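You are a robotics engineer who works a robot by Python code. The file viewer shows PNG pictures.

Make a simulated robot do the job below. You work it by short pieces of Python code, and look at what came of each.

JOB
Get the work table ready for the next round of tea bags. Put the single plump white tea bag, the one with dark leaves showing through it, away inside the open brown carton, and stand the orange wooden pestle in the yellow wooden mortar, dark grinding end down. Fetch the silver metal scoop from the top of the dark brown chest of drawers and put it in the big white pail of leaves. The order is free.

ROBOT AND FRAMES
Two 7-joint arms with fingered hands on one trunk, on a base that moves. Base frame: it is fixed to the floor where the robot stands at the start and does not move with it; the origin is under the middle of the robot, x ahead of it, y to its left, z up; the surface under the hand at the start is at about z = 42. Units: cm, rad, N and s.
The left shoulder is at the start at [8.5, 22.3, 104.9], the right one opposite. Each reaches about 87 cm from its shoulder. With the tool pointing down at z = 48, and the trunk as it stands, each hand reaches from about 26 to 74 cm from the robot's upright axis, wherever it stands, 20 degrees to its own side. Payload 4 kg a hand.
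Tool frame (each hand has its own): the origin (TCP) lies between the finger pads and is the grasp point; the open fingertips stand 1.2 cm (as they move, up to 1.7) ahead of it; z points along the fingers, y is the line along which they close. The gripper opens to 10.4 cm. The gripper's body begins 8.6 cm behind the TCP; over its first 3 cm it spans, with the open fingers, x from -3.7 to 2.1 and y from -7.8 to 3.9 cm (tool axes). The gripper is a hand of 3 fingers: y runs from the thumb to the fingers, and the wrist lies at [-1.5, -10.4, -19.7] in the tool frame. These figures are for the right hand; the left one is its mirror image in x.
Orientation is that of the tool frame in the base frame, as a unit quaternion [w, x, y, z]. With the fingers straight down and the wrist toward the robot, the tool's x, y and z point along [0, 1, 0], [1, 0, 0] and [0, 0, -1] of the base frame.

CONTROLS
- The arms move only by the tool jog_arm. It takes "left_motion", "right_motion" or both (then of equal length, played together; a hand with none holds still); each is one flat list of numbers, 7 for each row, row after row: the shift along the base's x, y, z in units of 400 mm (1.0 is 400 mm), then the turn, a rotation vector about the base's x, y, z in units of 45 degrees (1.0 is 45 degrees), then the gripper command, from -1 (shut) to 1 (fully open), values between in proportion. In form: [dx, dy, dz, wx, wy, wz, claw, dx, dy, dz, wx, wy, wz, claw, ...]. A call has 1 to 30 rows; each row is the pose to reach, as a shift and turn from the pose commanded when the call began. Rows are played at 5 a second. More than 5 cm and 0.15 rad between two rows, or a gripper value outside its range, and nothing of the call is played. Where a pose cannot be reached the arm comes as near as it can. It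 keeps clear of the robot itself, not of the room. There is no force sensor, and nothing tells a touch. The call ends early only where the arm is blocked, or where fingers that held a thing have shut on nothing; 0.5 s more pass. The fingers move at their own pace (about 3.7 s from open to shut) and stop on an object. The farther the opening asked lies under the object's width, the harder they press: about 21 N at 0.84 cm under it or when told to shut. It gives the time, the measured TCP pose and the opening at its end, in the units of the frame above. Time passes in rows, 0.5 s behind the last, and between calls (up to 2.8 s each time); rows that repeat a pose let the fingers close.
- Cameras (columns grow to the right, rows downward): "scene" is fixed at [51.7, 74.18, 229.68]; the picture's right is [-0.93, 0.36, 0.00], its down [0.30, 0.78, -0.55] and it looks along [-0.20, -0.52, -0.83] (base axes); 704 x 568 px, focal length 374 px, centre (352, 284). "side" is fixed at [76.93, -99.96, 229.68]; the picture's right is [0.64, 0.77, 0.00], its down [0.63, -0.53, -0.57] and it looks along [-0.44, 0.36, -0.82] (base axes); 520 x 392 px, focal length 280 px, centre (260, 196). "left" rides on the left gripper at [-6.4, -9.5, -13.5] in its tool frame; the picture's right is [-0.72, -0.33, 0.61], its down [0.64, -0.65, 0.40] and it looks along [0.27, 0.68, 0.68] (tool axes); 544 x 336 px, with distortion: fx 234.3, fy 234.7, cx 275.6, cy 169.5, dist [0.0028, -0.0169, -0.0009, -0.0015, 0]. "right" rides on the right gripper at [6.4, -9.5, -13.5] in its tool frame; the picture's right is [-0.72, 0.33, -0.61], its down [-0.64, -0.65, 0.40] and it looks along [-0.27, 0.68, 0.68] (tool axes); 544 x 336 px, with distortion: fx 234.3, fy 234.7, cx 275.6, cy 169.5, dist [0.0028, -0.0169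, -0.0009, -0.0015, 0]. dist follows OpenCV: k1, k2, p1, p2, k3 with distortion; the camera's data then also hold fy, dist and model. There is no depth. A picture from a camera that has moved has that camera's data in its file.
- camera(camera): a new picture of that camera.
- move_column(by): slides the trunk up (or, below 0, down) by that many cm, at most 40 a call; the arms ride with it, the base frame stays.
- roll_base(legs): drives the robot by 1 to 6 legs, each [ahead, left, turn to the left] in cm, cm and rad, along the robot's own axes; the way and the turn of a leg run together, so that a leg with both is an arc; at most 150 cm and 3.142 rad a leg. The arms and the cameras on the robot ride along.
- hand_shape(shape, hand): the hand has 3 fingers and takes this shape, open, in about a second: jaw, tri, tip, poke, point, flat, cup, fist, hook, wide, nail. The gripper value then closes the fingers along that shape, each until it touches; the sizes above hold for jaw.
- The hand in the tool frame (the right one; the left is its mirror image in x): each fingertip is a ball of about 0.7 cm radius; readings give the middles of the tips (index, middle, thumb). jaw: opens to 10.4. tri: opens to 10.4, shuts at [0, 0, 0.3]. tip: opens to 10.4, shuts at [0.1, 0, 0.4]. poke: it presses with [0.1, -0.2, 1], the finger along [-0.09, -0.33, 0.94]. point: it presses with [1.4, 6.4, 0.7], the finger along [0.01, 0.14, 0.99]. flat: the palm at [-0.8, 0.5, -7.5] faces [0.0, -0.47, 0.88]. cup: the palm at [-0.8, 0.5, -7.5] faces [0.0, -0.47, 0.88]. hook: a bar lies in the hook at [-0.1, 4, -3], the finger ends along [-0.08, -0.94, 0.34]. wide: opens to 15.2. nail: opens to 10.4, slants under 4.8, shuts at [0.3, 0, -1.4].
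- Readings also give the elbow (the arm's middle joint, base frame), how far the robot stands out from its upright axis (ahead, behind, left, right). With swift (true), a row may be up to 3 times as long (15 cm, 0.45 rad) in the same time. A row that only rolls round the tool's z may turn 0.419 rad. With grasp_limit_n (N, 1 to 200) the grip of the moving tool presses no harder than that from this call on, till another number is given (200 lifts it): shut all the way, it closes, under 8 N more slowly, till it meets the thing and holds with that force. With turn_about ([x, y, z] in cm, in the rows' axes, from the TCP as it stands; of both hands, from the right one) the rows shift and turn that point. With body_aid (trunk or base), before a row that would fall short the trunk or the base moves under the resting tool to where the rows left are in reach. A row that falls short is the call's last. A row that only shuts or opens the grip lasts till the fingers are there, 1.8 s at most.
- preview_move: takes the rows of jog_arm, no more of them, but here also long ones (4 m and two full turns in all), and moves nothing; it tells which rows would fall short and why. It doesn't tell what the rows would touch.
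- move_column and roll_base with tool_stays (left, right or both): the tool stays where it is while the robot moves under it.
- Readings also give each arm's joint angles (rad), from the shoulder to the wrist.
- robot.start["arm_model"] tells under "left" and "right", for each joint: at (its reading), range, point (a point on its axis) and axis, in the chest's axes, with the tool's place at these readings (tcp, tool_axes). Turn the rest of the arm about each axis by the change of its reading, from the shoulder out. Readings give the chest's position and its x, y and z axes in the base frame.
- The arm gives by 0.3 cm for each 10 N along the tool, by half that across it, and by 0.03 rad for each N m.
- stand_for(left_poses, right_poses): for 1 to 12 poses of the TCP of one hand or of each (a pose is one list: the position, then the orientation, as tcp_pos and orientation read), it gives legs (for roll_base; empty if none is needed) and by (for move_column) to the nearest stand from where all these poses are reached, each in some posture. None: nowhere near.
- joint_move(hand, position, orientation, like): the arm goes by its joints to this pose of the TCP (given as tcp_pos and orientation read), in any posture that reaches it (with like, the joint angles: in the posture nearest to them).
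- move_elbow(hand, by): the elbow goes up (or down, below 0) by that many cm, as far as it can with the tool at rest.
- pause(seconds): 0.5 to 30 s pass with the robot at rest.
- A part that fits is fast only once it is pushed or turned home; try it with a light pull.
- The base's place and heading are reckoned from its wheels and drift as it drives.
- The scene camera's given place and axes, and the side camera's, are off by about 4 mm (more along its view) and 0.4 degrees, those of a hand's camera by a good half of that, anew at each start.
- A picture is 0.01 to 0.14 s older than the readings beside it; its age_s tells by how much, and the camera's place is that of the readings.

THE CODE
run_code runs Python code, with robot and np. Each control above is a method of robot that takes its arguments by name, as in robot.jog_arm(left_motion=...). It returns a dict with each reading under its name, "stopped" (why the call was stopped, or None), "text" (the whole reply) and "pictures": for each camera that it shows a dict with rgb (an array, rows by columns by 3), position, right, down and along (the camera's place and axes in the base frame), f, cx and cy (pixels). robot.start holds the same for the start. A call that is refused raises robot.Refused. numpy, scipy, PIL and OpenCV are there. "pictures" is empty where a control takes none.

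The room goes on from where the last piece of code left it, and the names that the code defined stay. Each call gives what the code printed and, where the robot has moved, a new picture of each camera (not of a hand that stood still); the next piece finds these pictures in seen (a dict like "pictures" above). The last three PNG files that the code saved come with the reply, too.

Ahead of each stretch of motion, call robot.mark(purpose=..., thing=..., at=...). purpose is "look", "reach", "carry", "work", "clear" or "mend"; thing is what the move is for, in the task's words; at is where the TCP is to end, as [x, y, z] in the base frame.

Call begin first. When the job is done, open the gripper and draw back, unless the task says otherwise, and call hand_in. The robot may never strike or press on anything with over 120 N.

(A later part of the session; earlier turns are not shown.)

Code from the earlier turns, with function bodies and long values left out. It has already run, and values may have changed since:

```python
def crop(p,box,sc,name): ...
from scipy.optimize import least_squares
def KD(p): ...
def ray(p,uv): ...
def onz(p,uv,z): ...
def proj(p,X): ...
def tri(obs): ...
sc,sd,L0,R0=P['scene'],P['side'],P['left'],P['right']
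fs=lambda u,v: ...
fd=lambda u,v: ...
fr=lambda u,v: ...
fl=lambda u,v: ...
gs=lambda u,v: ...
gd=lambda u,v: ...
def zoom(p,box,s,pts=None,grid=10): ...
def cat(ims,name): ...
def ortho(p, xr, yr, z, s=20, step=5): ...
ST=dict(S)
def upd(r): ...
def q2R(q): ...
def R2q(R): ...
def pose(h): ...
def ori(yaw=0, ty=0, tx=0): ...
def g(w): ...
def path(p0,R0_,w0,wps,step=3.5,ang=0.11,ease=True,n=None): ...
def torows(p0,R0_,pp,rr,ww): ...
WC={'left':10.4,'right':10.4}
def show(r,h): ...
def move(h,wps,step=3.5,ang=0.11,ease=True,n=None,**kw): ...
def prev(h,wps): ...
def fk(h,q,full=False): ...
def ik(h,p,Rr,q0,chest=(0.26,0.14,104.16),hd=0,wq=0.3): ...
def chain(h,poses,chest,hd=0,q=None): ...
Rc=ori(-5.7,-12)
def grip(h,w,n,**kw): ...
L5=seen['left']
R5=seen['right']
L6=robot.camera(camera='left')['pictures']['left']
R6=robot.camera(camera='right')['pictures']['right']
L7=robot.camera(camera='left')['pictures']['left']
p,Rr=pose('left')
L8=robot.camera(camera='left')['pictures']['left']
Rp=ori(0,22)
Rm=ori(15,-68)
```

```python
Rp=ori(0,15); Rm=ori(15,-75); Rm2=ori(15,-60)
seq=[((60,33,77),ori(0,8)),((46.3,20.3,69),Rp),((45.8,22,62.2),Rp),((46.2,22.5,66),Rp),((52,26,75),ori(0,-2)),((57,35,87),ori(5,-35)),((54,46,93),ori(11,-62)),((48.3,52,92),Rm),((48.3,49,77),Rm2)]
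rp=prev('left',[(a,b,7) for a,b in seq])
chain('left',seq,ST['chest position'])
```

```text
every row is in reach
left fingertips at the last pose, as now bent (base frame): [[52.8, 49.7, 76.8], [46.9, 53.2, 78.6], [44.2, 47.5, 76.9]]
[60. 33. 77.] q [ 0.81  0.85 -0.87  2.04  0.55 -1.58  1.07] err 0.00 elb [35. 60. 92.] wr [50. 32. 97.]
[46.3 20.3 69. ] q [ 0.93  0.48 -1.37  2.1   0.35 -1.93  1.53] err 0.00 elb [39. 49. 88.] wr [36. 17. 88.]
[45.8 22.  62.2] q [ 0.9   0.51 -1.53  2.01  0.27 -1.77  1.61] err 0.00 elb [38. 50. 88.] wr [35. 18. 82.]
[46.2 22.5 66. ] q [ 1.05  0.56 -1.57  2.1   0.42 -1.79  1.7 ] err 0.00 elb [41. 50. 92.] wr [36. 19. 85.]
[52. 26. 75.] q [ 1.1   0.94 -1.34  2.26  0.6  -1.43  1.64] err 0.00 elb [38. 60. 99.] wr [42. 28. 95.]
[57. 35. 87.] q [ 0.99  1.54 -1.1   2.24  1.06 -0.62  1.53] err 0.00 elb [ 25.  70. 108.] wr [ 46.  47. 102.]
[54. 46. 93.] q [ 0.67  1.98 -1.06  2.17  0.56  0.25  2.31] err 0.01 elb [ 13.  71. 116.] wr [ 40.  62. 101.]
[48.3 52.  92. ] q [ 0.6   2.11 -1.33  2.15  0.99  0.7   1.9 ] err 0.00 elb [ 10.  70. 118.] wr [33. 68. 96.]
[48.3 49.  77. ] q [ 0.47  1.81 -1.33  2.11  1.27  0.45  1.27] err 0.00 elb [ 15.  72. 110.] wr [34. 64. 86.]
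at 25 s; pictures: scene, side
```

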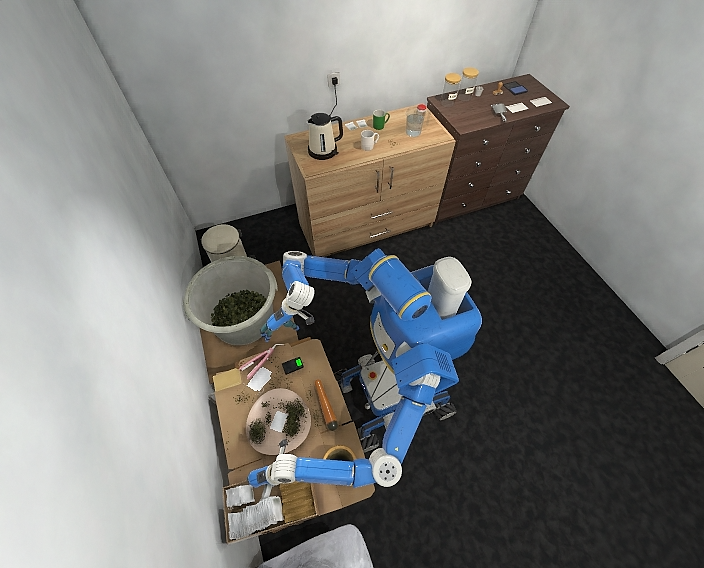

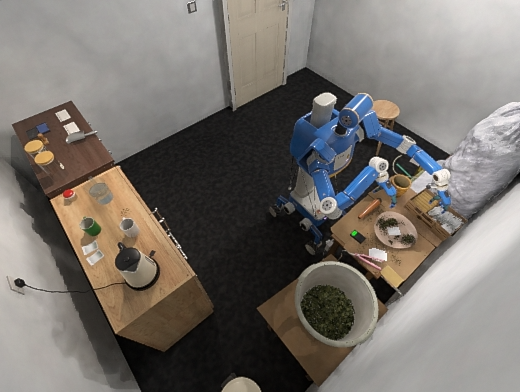

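```python
gp=np.array([45.85,22.2,62.35])
robot.mark(purpose='reach',thing='orange wooden pestle',at=list(map(float,gp)))
r=upd(robot.hand_shape(shape='jaw',hand='left')); WC['left']=10.4
r=move('left',[((58,31,76),ori(0,8),8.5),((46.6,21.2,68.5),Rp,7.2),(gp,Rp,6.6)],step=3.2)
p,Rr=pose('left'); tips=p+Rr.apply(np.array(ST['left_fingertips'])); print(tips)
L9=robot.camera(camera='left')['pictures']['left']; R9=robot.camera(camera='right')['pictures']['right']
ax=[[45.85,y,62.3] for y in (13.7,16,18,20,22,24,26,28,30,32,35.1,37.4)]
cat([zoom(L9,(100,60,544,336),3,pts=ax,grid=20)],'a.png')
```

```text
rows 17
stopped None t 30.7
  tcp_pos [46.06, 22.2, 62.48]
  orientation [-0.094, 0.701, 0.7, 0.095]
  width 6.68
  fingertips [[-0.5, 3.96, 0.33], [1.11, 4.05, 0.44], [-0.02, -4.1, 0.27]]
  joint angles [0.653, 0.476, -1.3, 2.026, 0.058, -1.829, 1.339]
  elbow [32.89, 50.65, 81.62]
  base [4.41, 17.95, 0.004] chest [4.54, 18.02, 104.2] out [57.2, 32.8, 38.2, 47.5]
[[50.02 21.8  62.03]
 [50.11 23.38 62.35]
 [41.96 22.26 62.21]]
at 31 s; pictures: scene, left, side, a.png
```

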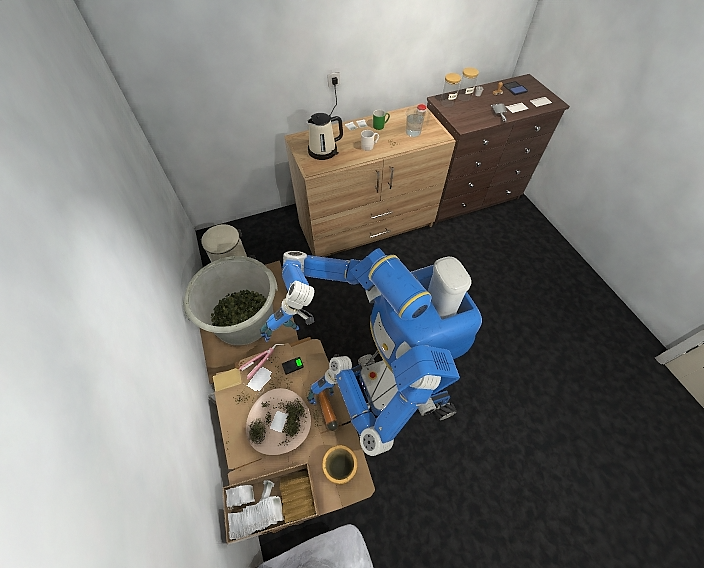

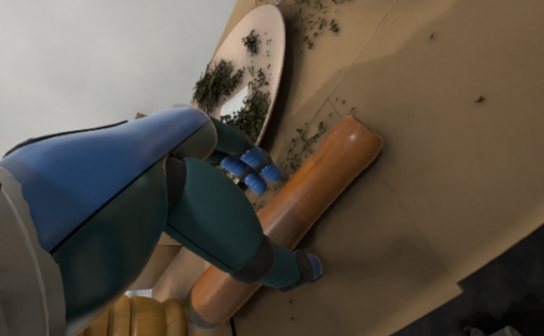

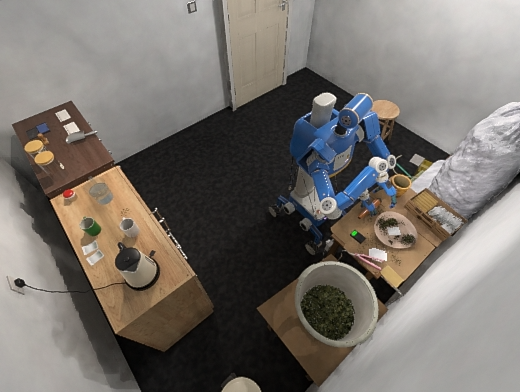

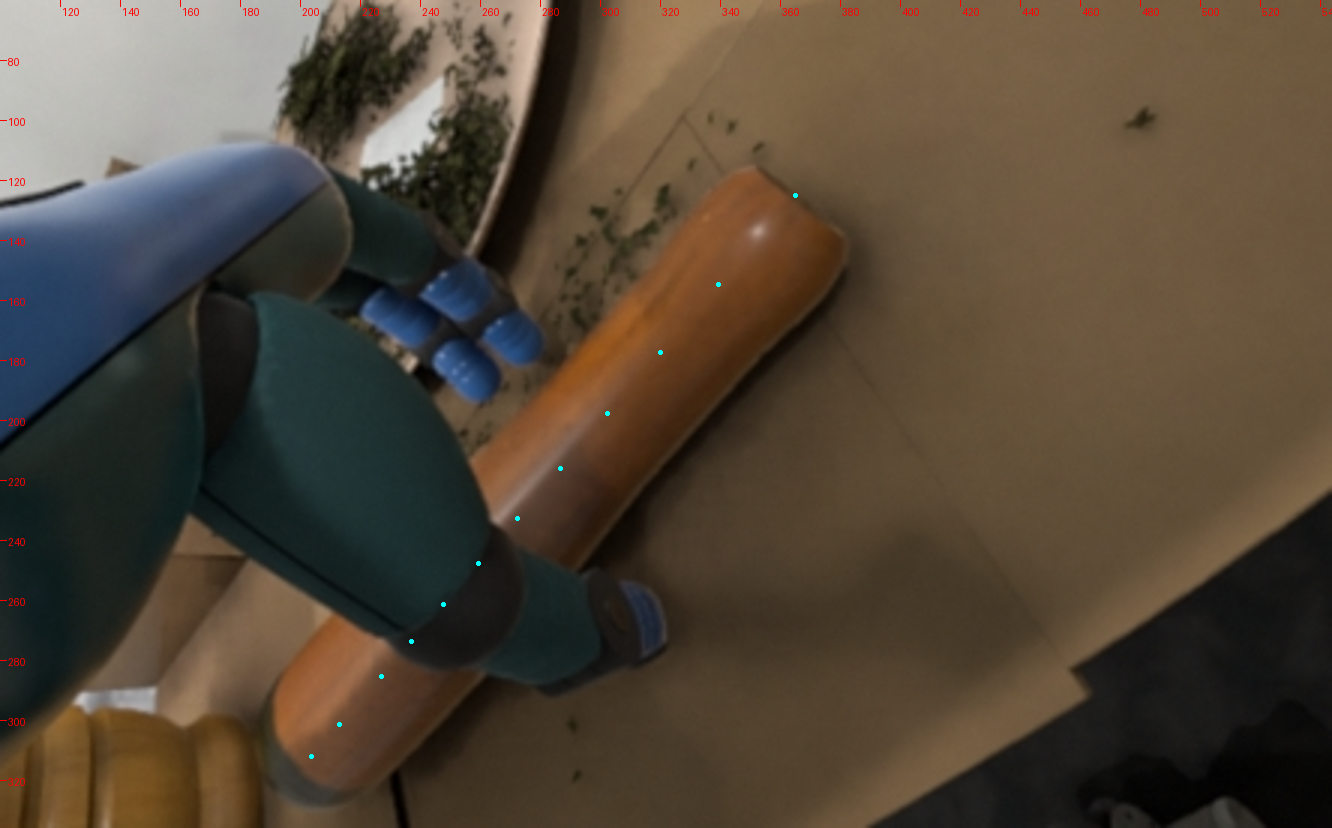

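```python
p,Rr=pose('left')
rows=[]
for k in range(1,4): rows+=[-0.15/40*k/3,0.3/40*k/3,-0.35/40*k/3,0,0,0,-1]
rows+=rows[-7:]*5
r=upd(robot.jog_arm(left_motion=rows,grasp_limit_n=200)); WC['left']=0; show(r,'left')
La=robot.camera(camera='left')['pictures']['left']; pg,Rg=pose('left')
if 2.6<ST['left_width']<4.2:
    robot.mark(purpose='carry',thing='orange wooden pestle',at=[48.3,49,77])
    r=move('left',[(pg+[0.2,0.2,3],Rg,0),((48,23.6,69),ori(0,9),0)],step=2.0)
Lb=robot.camera(camera='left')['pictures']['left']
cat([zoom(La,(160,90,420,336),3.5,grid=20),zoom(Lb,(160,90,420,336),3.5,grid=20)],'a.png')
```

```text
stopped None t 32.7
  tcp_pos [45.79, 22.37, 62.02]
  orientation [-0.094, 0.701, 0.7, 0.095]
  width 3.01
  fingertips [[-0.58, 1.99, 0.38], [1.07, 2.19, 0.41], [0.03, -2.56, 0.21]]
  joint angles [0.644, 0.483, -1.306, 2.028, 0.051, -1.822, 1.342]
  elbow [32.42, 50.57, 81.35]
  base [4.41, 17.95, 0.004] chest [4.56, 18.02, 104.2] out [57.2, 32.8, 38.5, 47.5]
rows 5
stopped None t 35.2
  tcp_pos [48.03, 23.57, 68.95]
  orientation [-0.055, 0.705, 0.705, 0.053]
  width 0.45
  fingertips [[-1.17, 0.02, 0.08], [1.15, 0.27, 0.08], [-0.1, -0.14, -0.05]]
  joint angles [0.675, 0.588, -1.129, 2.189, 0.197, -1.822, 1.3]
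  elbow [33.21, 53.67, 84.25]
  base [4.41, 17.95, 0.004] chest [4.63, 18.04, 104.33] out [57.2, 32.7, 42.2, 47.5]
at 35 s; pictures: scene, left, side, a.png
```

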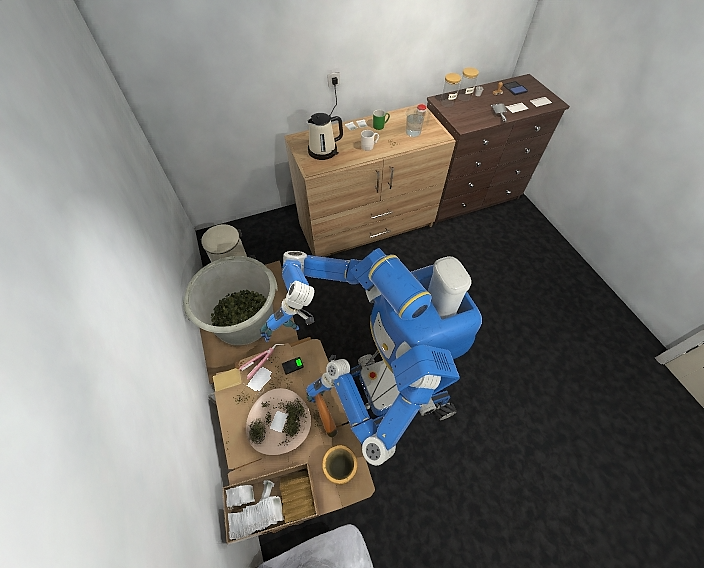

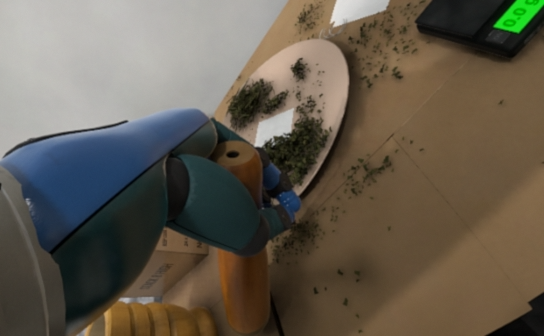

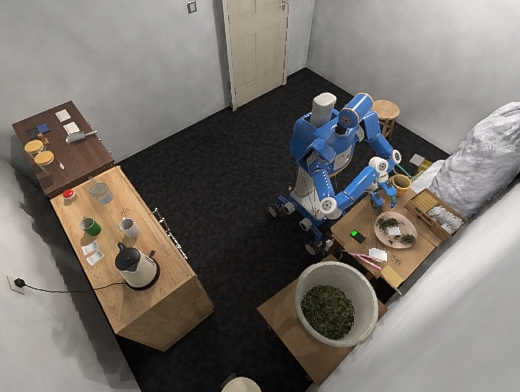

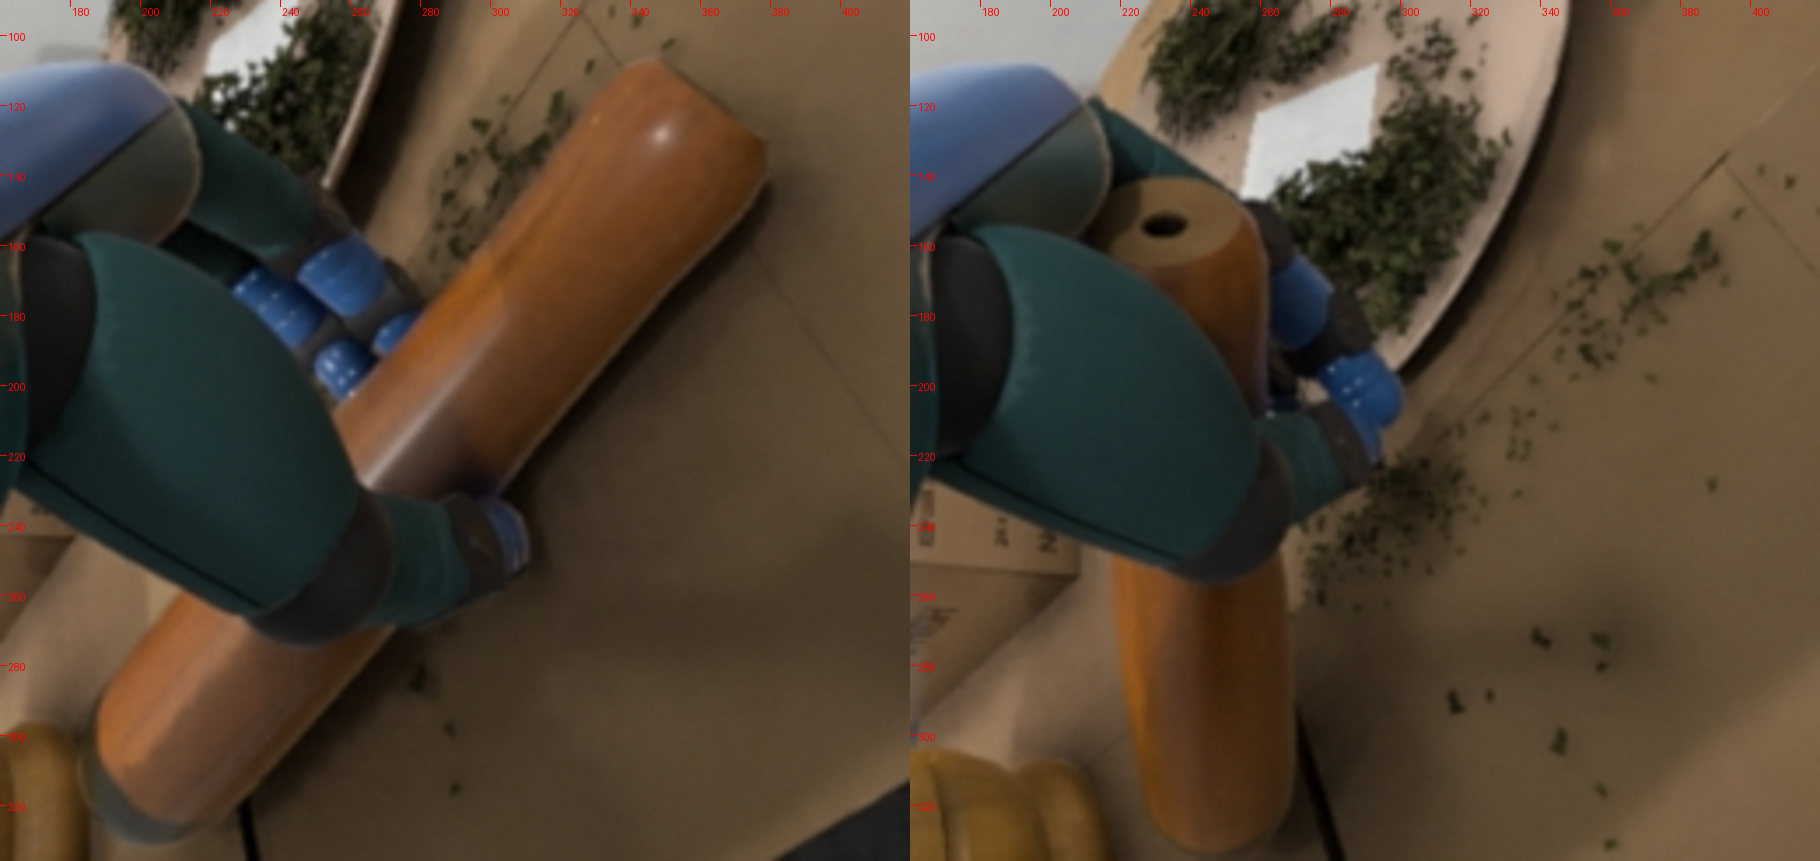

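```python
Rb_=robot.camera(camera='right')['pictures']['right']; scb=seen['scene']; sdb=seen['side']; Lb=seen['left']
cat([zoom(Rb_,(0,130,160,336),4,grid=20),zoom(scb,(295,355,365,450),9),zoom(sdb,(345,170,410,230),9)],'a.png')
print(ST['left_fingertips'], robot.camera(camera='left')['text'])
```

```text
[[-1.17, 0.02, 0.08], [1.15, 0.27, 0.08], [-0.1, -0.14, -0.05]] taken
at 35 s; pictures: a.png
```

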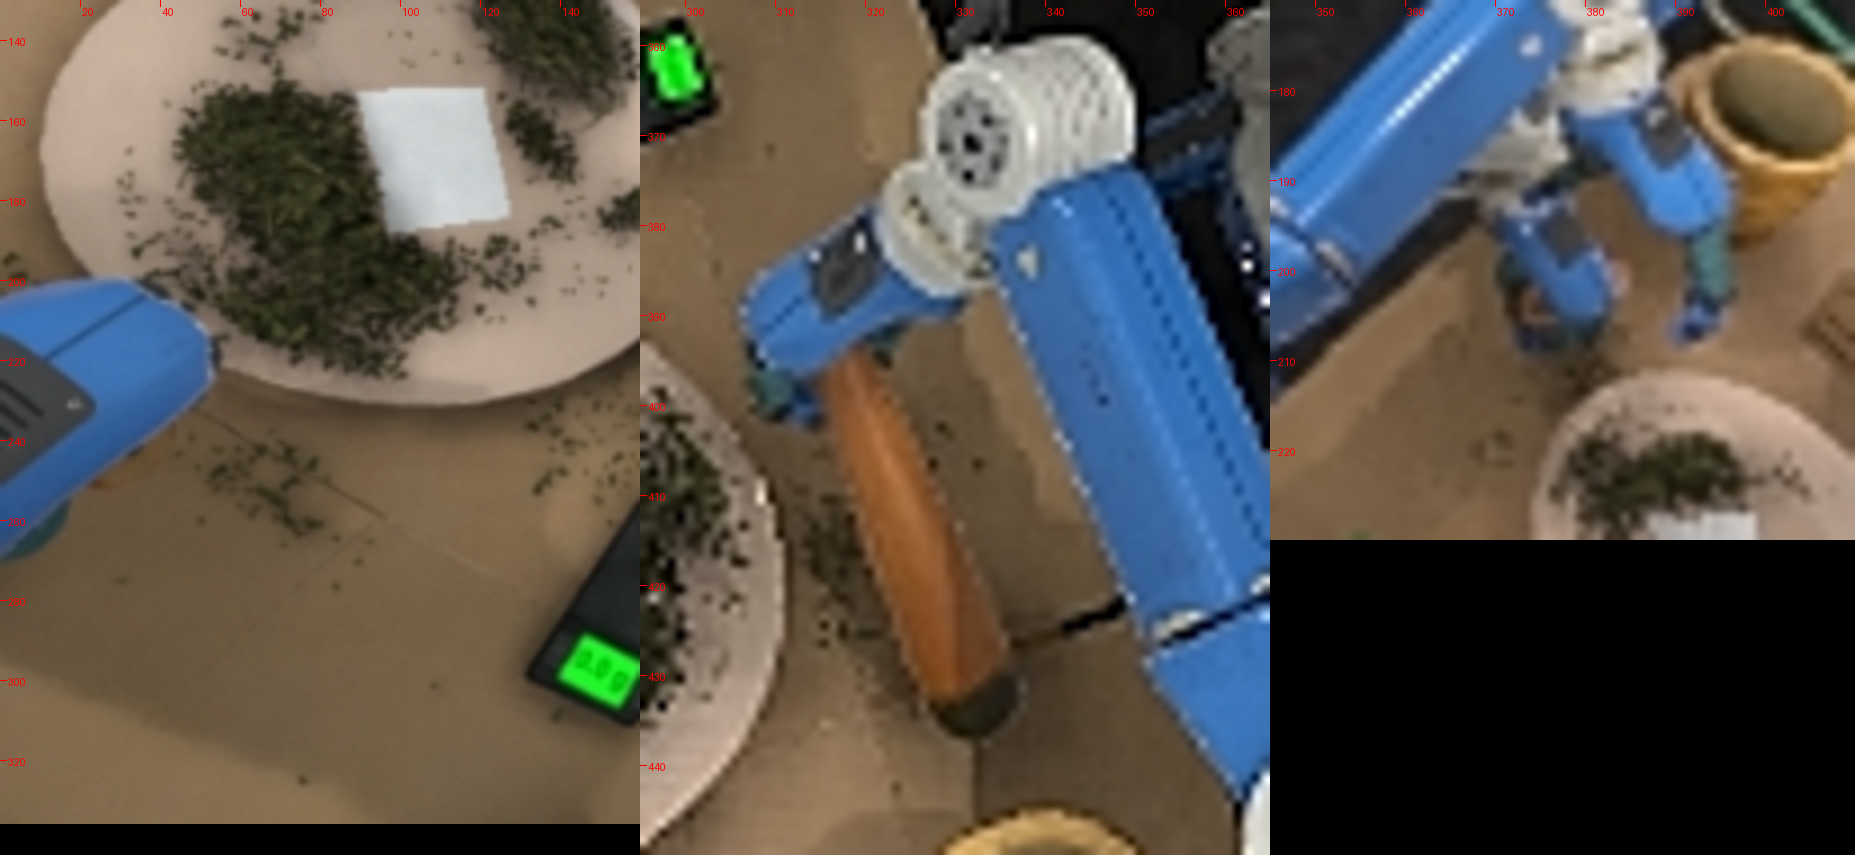

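```python
# profile: distance from top -> radius
prof_s=np.array([0,0.4,1.5,3.3,6.3,8.5,11.3,14.3,17,21.4]); prof_r=np.array([1.05,1.35,1.5,1.48,1.62,1.78,2.02,2.2,2.27,2.25])
def circles(p,T,B):
    u=(B-T)/np.linalg.norm(B-T); out=[]
    for s in np.arange(0.4,21.5,1.0):
        c=T+u*s; v=c-np.array(p['position']); n=np.cross(u,v); n/=np.linalg.norm(n); r_=np.interp(s,prof_s,prof_r)
        out+=[c+n*r_,c-n*r_]
    return np.array(out+[T,B])
print('dark end start',onz(sc,fs(609,742),62.3),'now on table',onz(scb,(332.3,431.7),62.3))
B,e=tri([(scb,(332.3,431.7)),(Lb,(247,315))]); print(B,e)
o,d=ray(Lb,(232.7,154))
for B_ in (B,onz(scb,(332.3,431.7),62.3)-[0,0.4,0]):
    t=least_squares(lambda t:np.linalg.norm(o+d*t[0]-B_)-21.4,[10]).x[0]; T=o+d*t
    p,Rr=pose('left'); u=(B_-T)/21.4
    print('T',T,'u',u,'slope',np.degrees(np.arcsin(-u[2])),'tool T',Rr.inv().apply(T-p),'tool u',Rr.inv().apply(u))
cat([zoom(Lb,(160,90,420,336),3.5,pts=circles(Lb,T,B_),grid=20),zoom(scb,(295,355,365,450),9,pts=circles(scb,T,B_)),zoom(Rb_,(0,190,80,300),5,pts=circles(Rb_,T,B_))],'a.png')
```

```text
dark end start [46.01 35.64 62.3 ] now on table [46.83 38.04 62.3 ]
[46.83 38.07 62.41] [ 0. -0. -0. -0.]
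T [48.98 21.02 75.16] u [-0.1  0.8 -0.6] slope 36.57917677535786 tool T [-1.57  0.93 -6.53] tool u [ 0.7  -0.1   0.71]
T [48.59 20.81 75.4 ] u [-0.08  0.79 -0.61] slope 37.74702213068202 tool T [-1.75  0.54 -6.8 ] tool u [ 0.68 -0.08  0.73]
at 35 s; pictures: a.png
```

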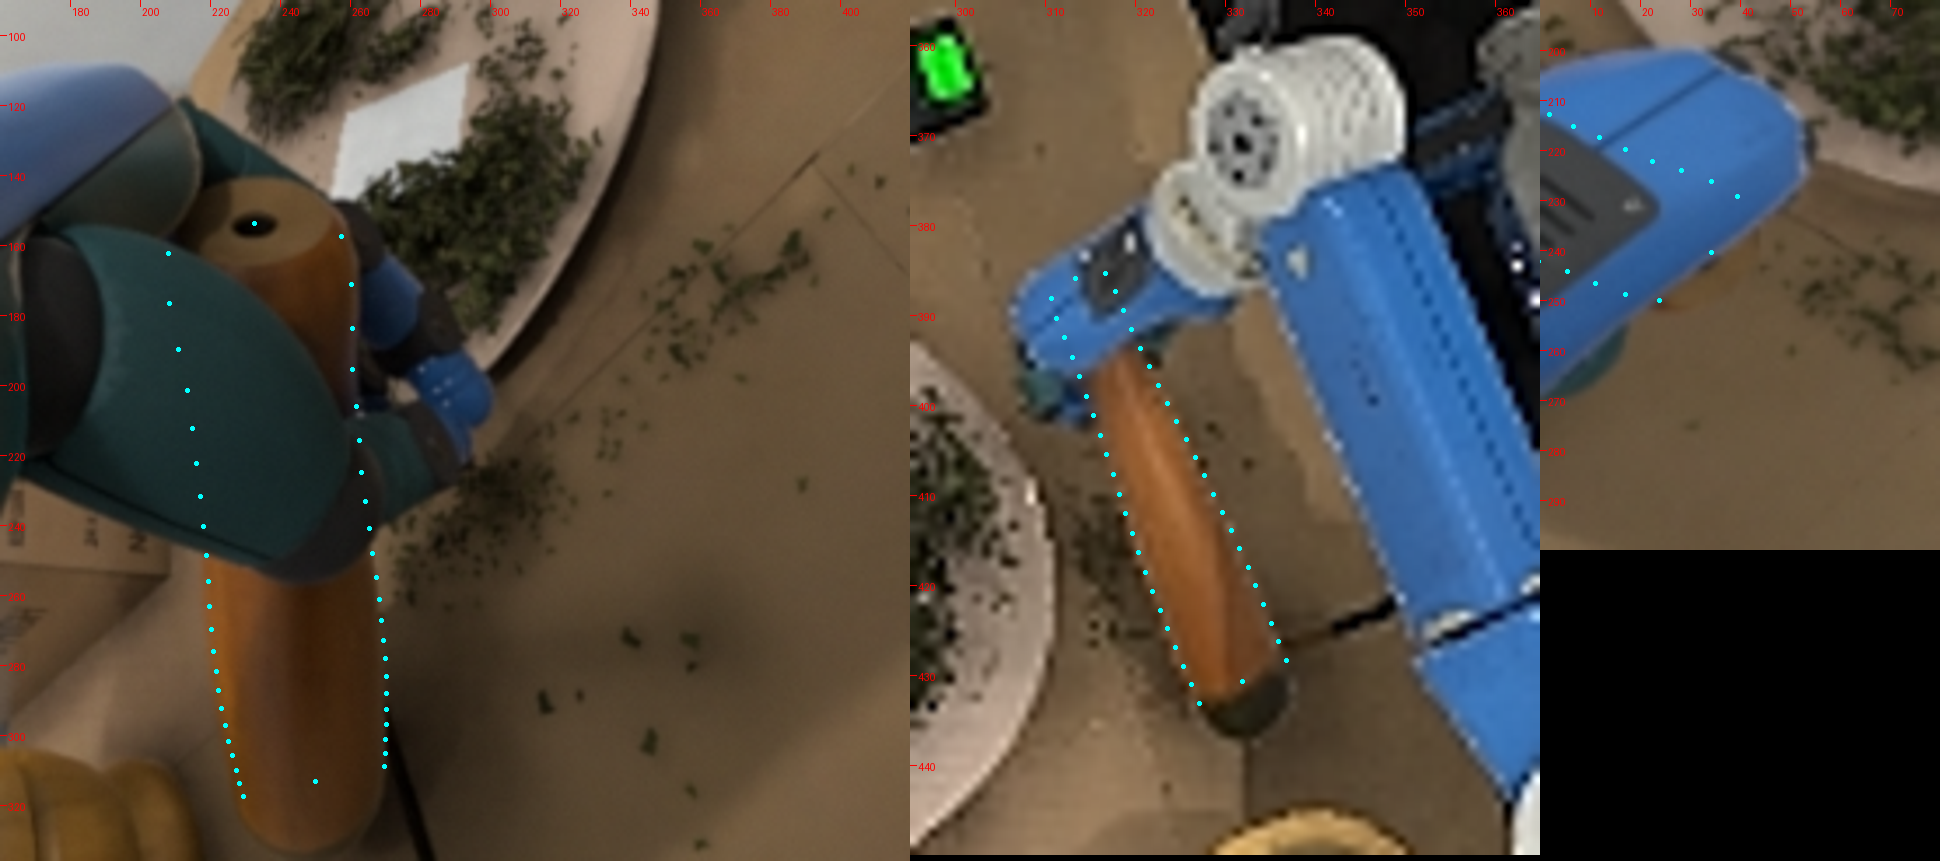

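```python
for yw,a in((0,25),(-8,25),(-8,30)):
    q=np.array([0.644,0.483,-1.306,2.028,0.051,-1.822,1.342]); chain('left',[((46.8+8.8*np.sin(np.radians(yw)),29,62.5),ori(yw,a))],ST['chest position'],q=q)
robot.mark(purpose='mend',thing='orange wooden pestle',at=[44.7,22.8,61.5])
r=move('left',[((46.2,23.0,65),ori(-4,11),0),((44.7,22.8,61.5),ori(-7,13),0)],step=1.4)
Lc=robot.camera(camera='left')['pictures']['left']
r=grip('left',5.6,1)
Ld=robot.camera(camera='left')['pictures']['left']
cat([zoom(Lc,(160,90,420,336),3.5,grid=20),zoom(Ld,(160,90,420,336),3.5,grid=20)],'a.png')
```

```text
[46.8 29.  62.5] q [ 0.67  0.6  -1.34  2.05  0.07 -1.87  1.28] err 0.00 elb [33. 54. 84.] wr [36. 22. 81.]
[45.58 29.   62.5 ] q [ 0.65  0.65 -1.36  2.13  0.02 -1.8   1.19] err 0.00 elb [32. 55. 84.] wr [34. 24. 81.]
[45.58 29.   62.5 ] q [ 0.66  0.6  -1.39  2.09 -0.01 -1.87  1.16] err 0.00 elb [32. 54. 83.] wr [34. 22. 80.]
rows 7
stopped None t 37.1
  tcp_pos [44.77, 23.02, 61.44]
  orientation [-0.076, 0.746, 0.656, 0.085]
  width 0.02
  fingertips [[-0.5, 0.3, 0.42], [1.07, 0.31, 0.31], [0.15, -0.13, -0.01]]
  joint angles [0.618, 0.565, -1.333, 2.1, 0.035, -1.702, 1.295]
  elbow [31.59, 53.28, 82.09]
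  base [4.41, 17.95, 0.004] chest [4.54, 18.01, 104.33] out [57.2, 32.8, 41.1, 47.5]
stopped None t 38.6
  tcp_pos [44.8, 23.03, 61.49]
  orientation [-0.076, 0.745, 0.657, 0.084]
  width 5.71
  fingertips [[-0.58, 3.54, 0.41], [1.1, 3.54, 0.45], [0.08, -3.62, 0.3]]
  joint angles [0.618, 0.565, -1.332, 2.101, 0.037, -1.7, 1.295]
  elbow [31.4, 53.13, 82.26]
  base [4.41, 17.95, 0.004] chest [4.54, 18.01, 104.33] out [57.2, 32.8, 41.2, 47.5]
at 39 s; pictures: scene, left, side, a.png
```

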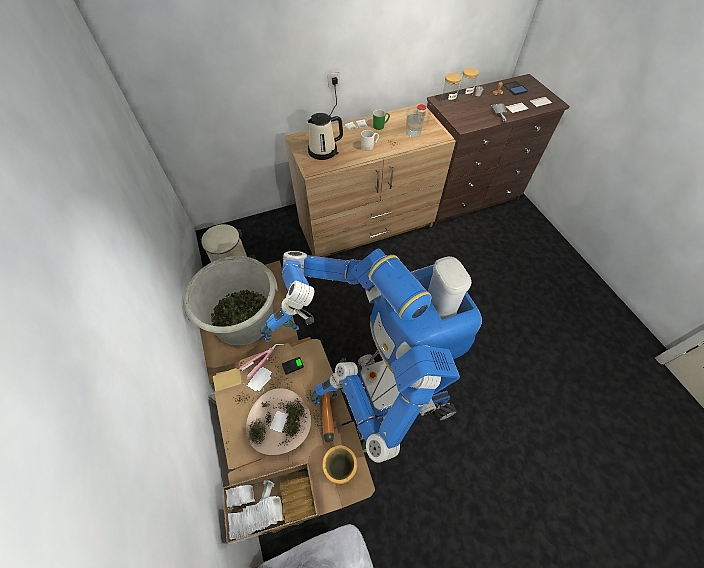

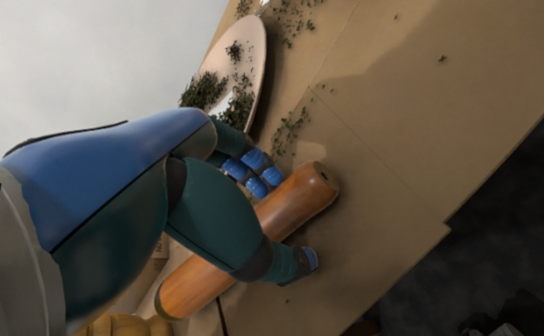

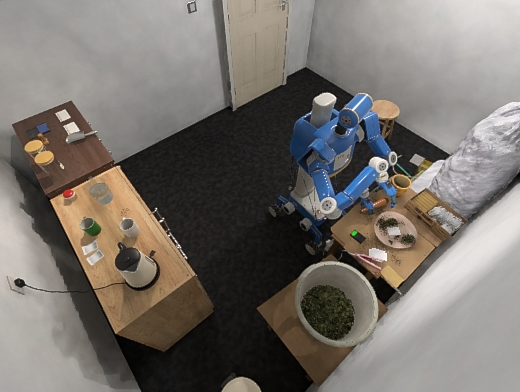

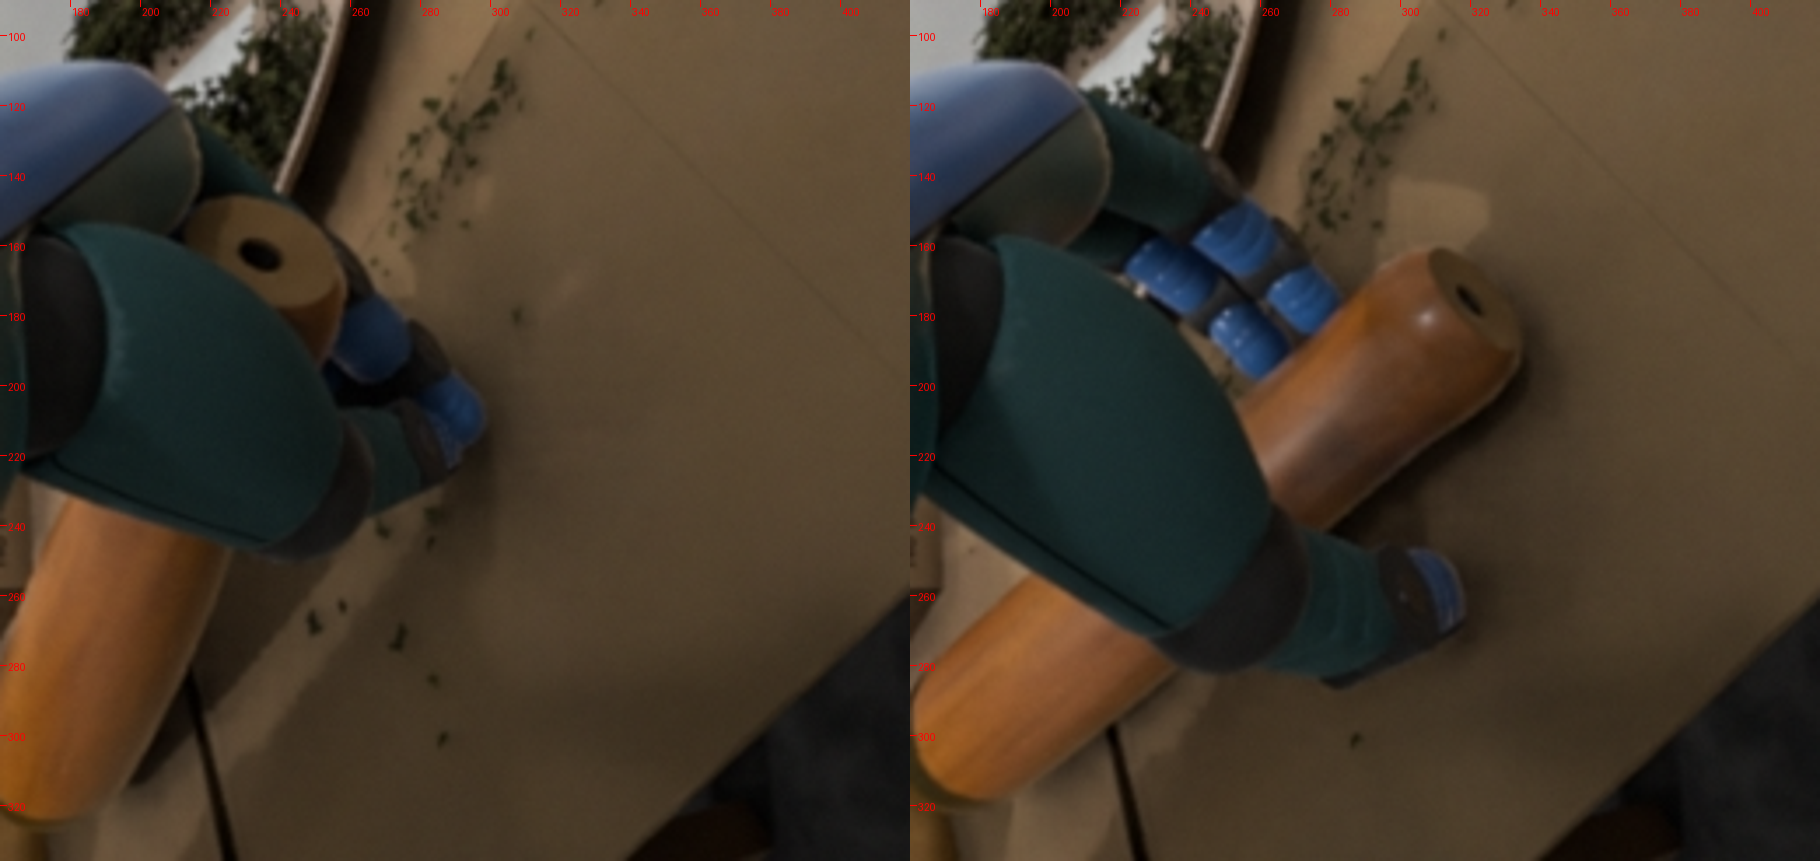

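```python
Le=seen['left'];sce=seen['scene'];Re=robot.camera(camera='right')['pictures']['right']
for z in(61.55,62,62.3): print(z,onz(Le,(323,176),z),onz(sce,(328.8,437),62.3),np.linalg.norm(onz(Le,(323,176),z)-onz(sce,(328.8,437),62.3)))
T=onz(Le,(323,176),62.0);B=onz(sce,(328.8,437),62.3)-[0.15,0.4,0]
cat([zoom(Le,(140,130,370,336),4,pts=circles(Le,T,B),grid=20),zoom(sce,(305,375,355,450),11,pts=circles(sce,T,B)),zoom(Re,(0,220,80,320),5,pts=circles(Re,T,B))],'a.png')
cat([ortho(sce,(36,58),(12,62),62.3,26,2)],'b.png')
```

```text
61.55 [43.81 18.65 61.55] [48.91 39.52 62.3 ] 21.495448837644744
62 [43.43 18.51 62.  ] [48.91 39.52 62.3 ] 21.714576621736274
62.3 [43.18 18.41 62.3 ] [48.91 39.52 62.3 ] 21.86867039639729
at 42 s; pictures: a.png, b.png
```

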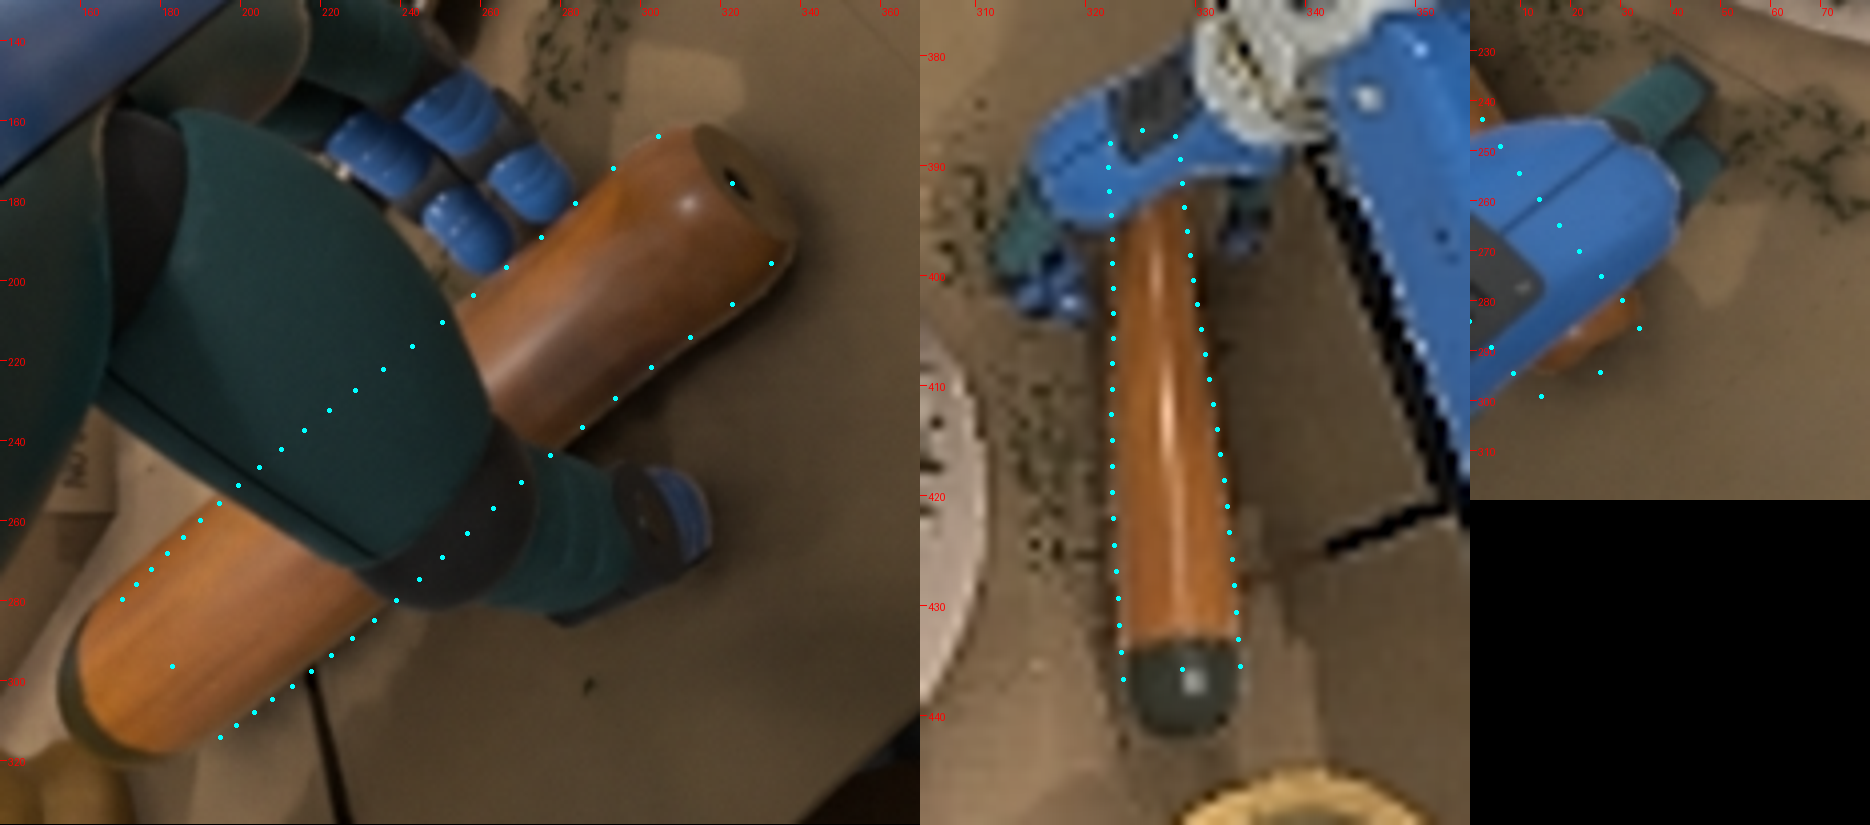

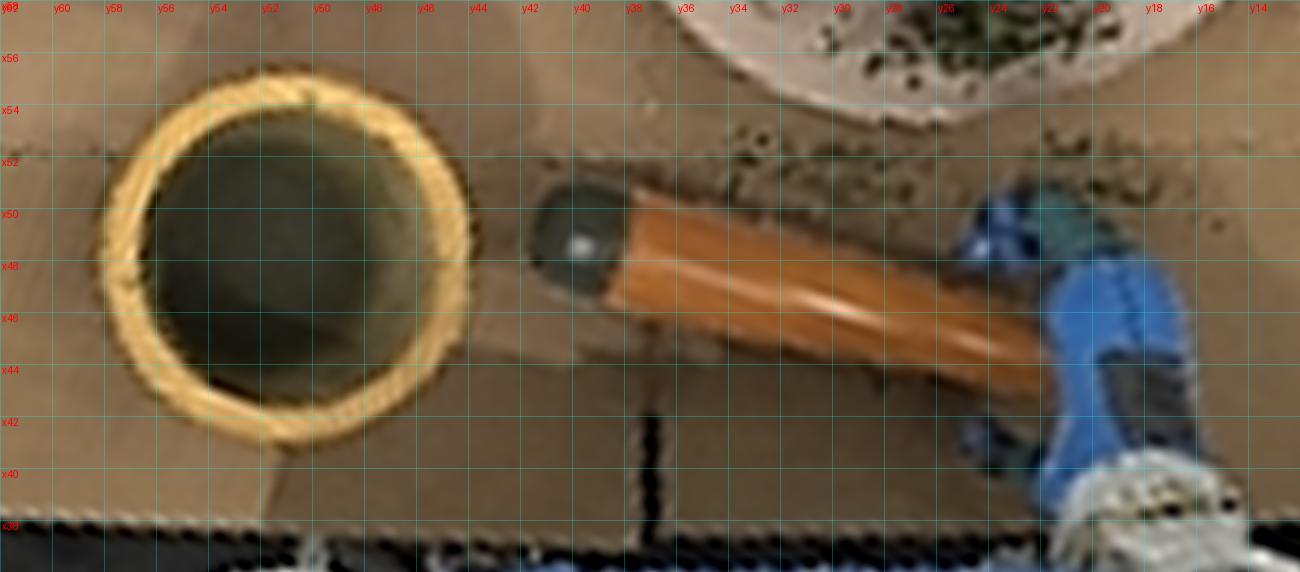

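```python
Rp=ori(-14,24); gp=np.array([46.6,30.4,62.25])
robot.mark(purpose='mend',thing='orange wooden pestle',at=list(map(float,gp)))
r=move('left',[((45.5,26,62.3),ori(-11,18),6.6),(gp,Rp,6.4)],step=2.0)
Lf=robot.camera(camera='left')['pictures']['left'];Rf=robot.camera(camera='right')['pictures']['right'];scf=robot.camera(camera='scene')['pictures']['scene']
p,Rr=pose('left'); tips=p+Rr.apply(np.array(ST['left_fingertips'])); print(tips)
T=np.array([43.6,18.6,61.8]);B=np.array([48.85,39.3,62.4])
cat([zoom(Lf,(180,20,480,336),3,pts=circles(Lf,T,B),grid=20),zoom(scf,(305,375,355,450),10,pts=circles(scf,T,B)),zoom(Rf,(0,220,80,320),5,pts=circles(Rf,T,B))],'a.png')
```

```text
rows 5
stopped None t 43.3
  tcp_pos [46.62, 30.35, 62.31]
  orientation [-0.127, 0.769, 0.605, 0.165]
  width 6.31
  fingertips [[-0.64, 3.96, 0.44], [1.12, 3.9, 0.35], [-0.06, -4.01, 0.3]]
  joint angles [0.674, 0.745, -1.393, 2.166, 0.03, -1.669, 1.166]
  elbow [32.15, 58.13, 85.95]
  base [4.41, 17.95, 0.004] chest [4.54, 18.04, 104.3] out [57.2, 32.7, 46.2, 47.5]
[[50.37 29.02 61.66]
 [50.68 30.56 62.46]
 [42.74 31.36 61.99]]
at 44 s; pictures: scene, left, side, a.png
```

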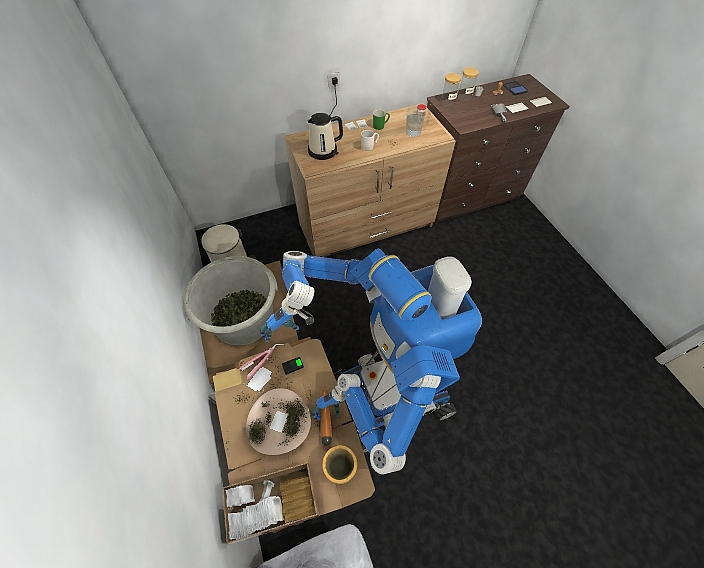

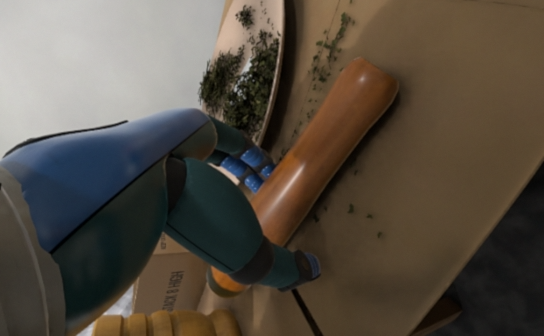

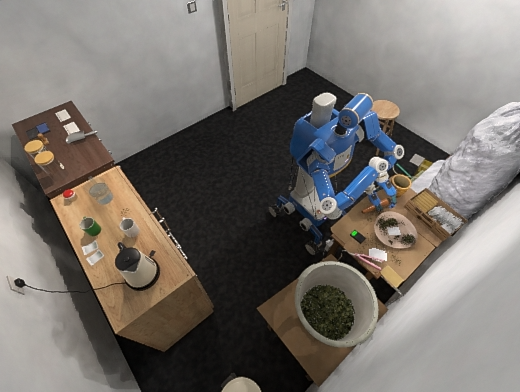

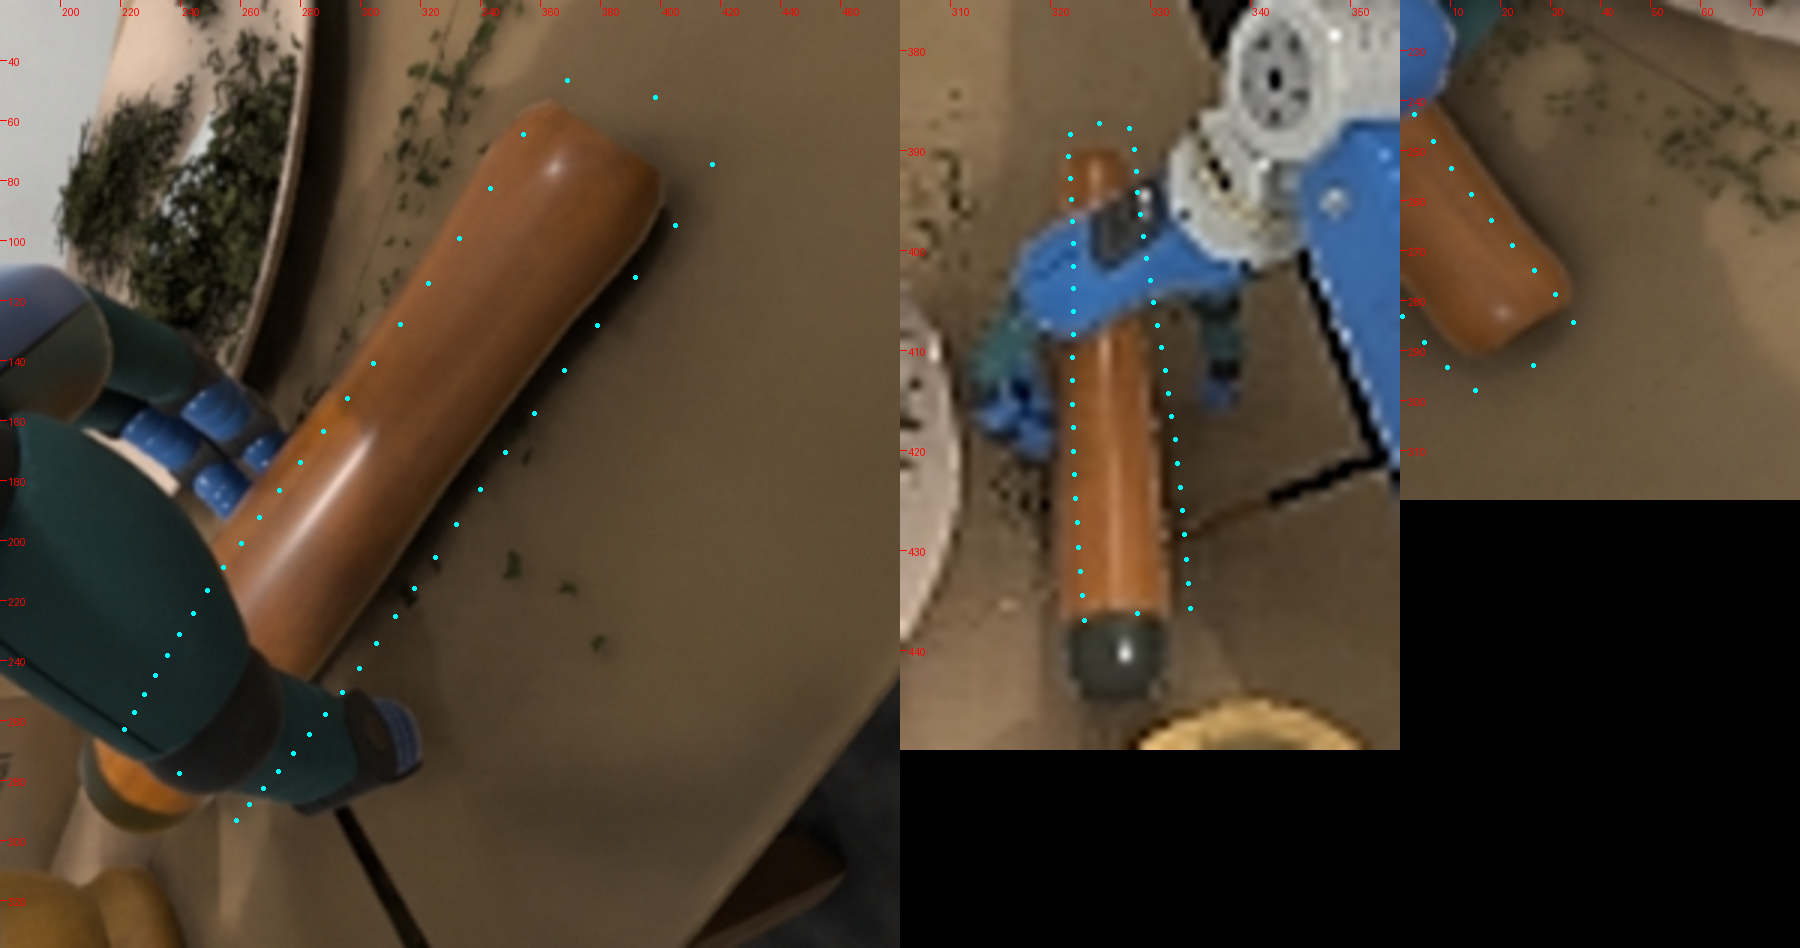

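```python
Lf=seen['left'];scf=seen['scene'];Rf=robot.camera(camera='right')['pictures']['right']
T,e=tri([(Lf,(381,67)),(Rf,(24.5,286))]);print(T,e)
B=onz(scf,(326.4,440),62.3)-[0.0,0.3,0];print(B,np.linalg.norm(B-T))
cat([zoom(Lf,(180,20,480,336),3,pts=circles(Lf,T,B),grid=20),zoom(scf,(305,375,355,450),10,pts=circles(scf,T,B)),zoom(Rf,(0,220,80,320),5,pts=circles(Rf,T,B))],'a.png')
u=(B-T)/np.linalg.norm(B-T)
for t in tips:
    s=(t-T)@u; print(s,t-T-s*u)
```

```text
[44.15 19.38 61.93] [-0.2  0.3  0.6  1. ]
[50.24 39.99 62.3 ] 21.48696649539656
10.999748041762674 [ 3.11 -0.91 -0.45]
12.579280550796907 [ 2.97 -0.88  0.32]
11.08674727886947 [-4.55  1.35 -0.12]
at 47 s; pictures: a.png
```

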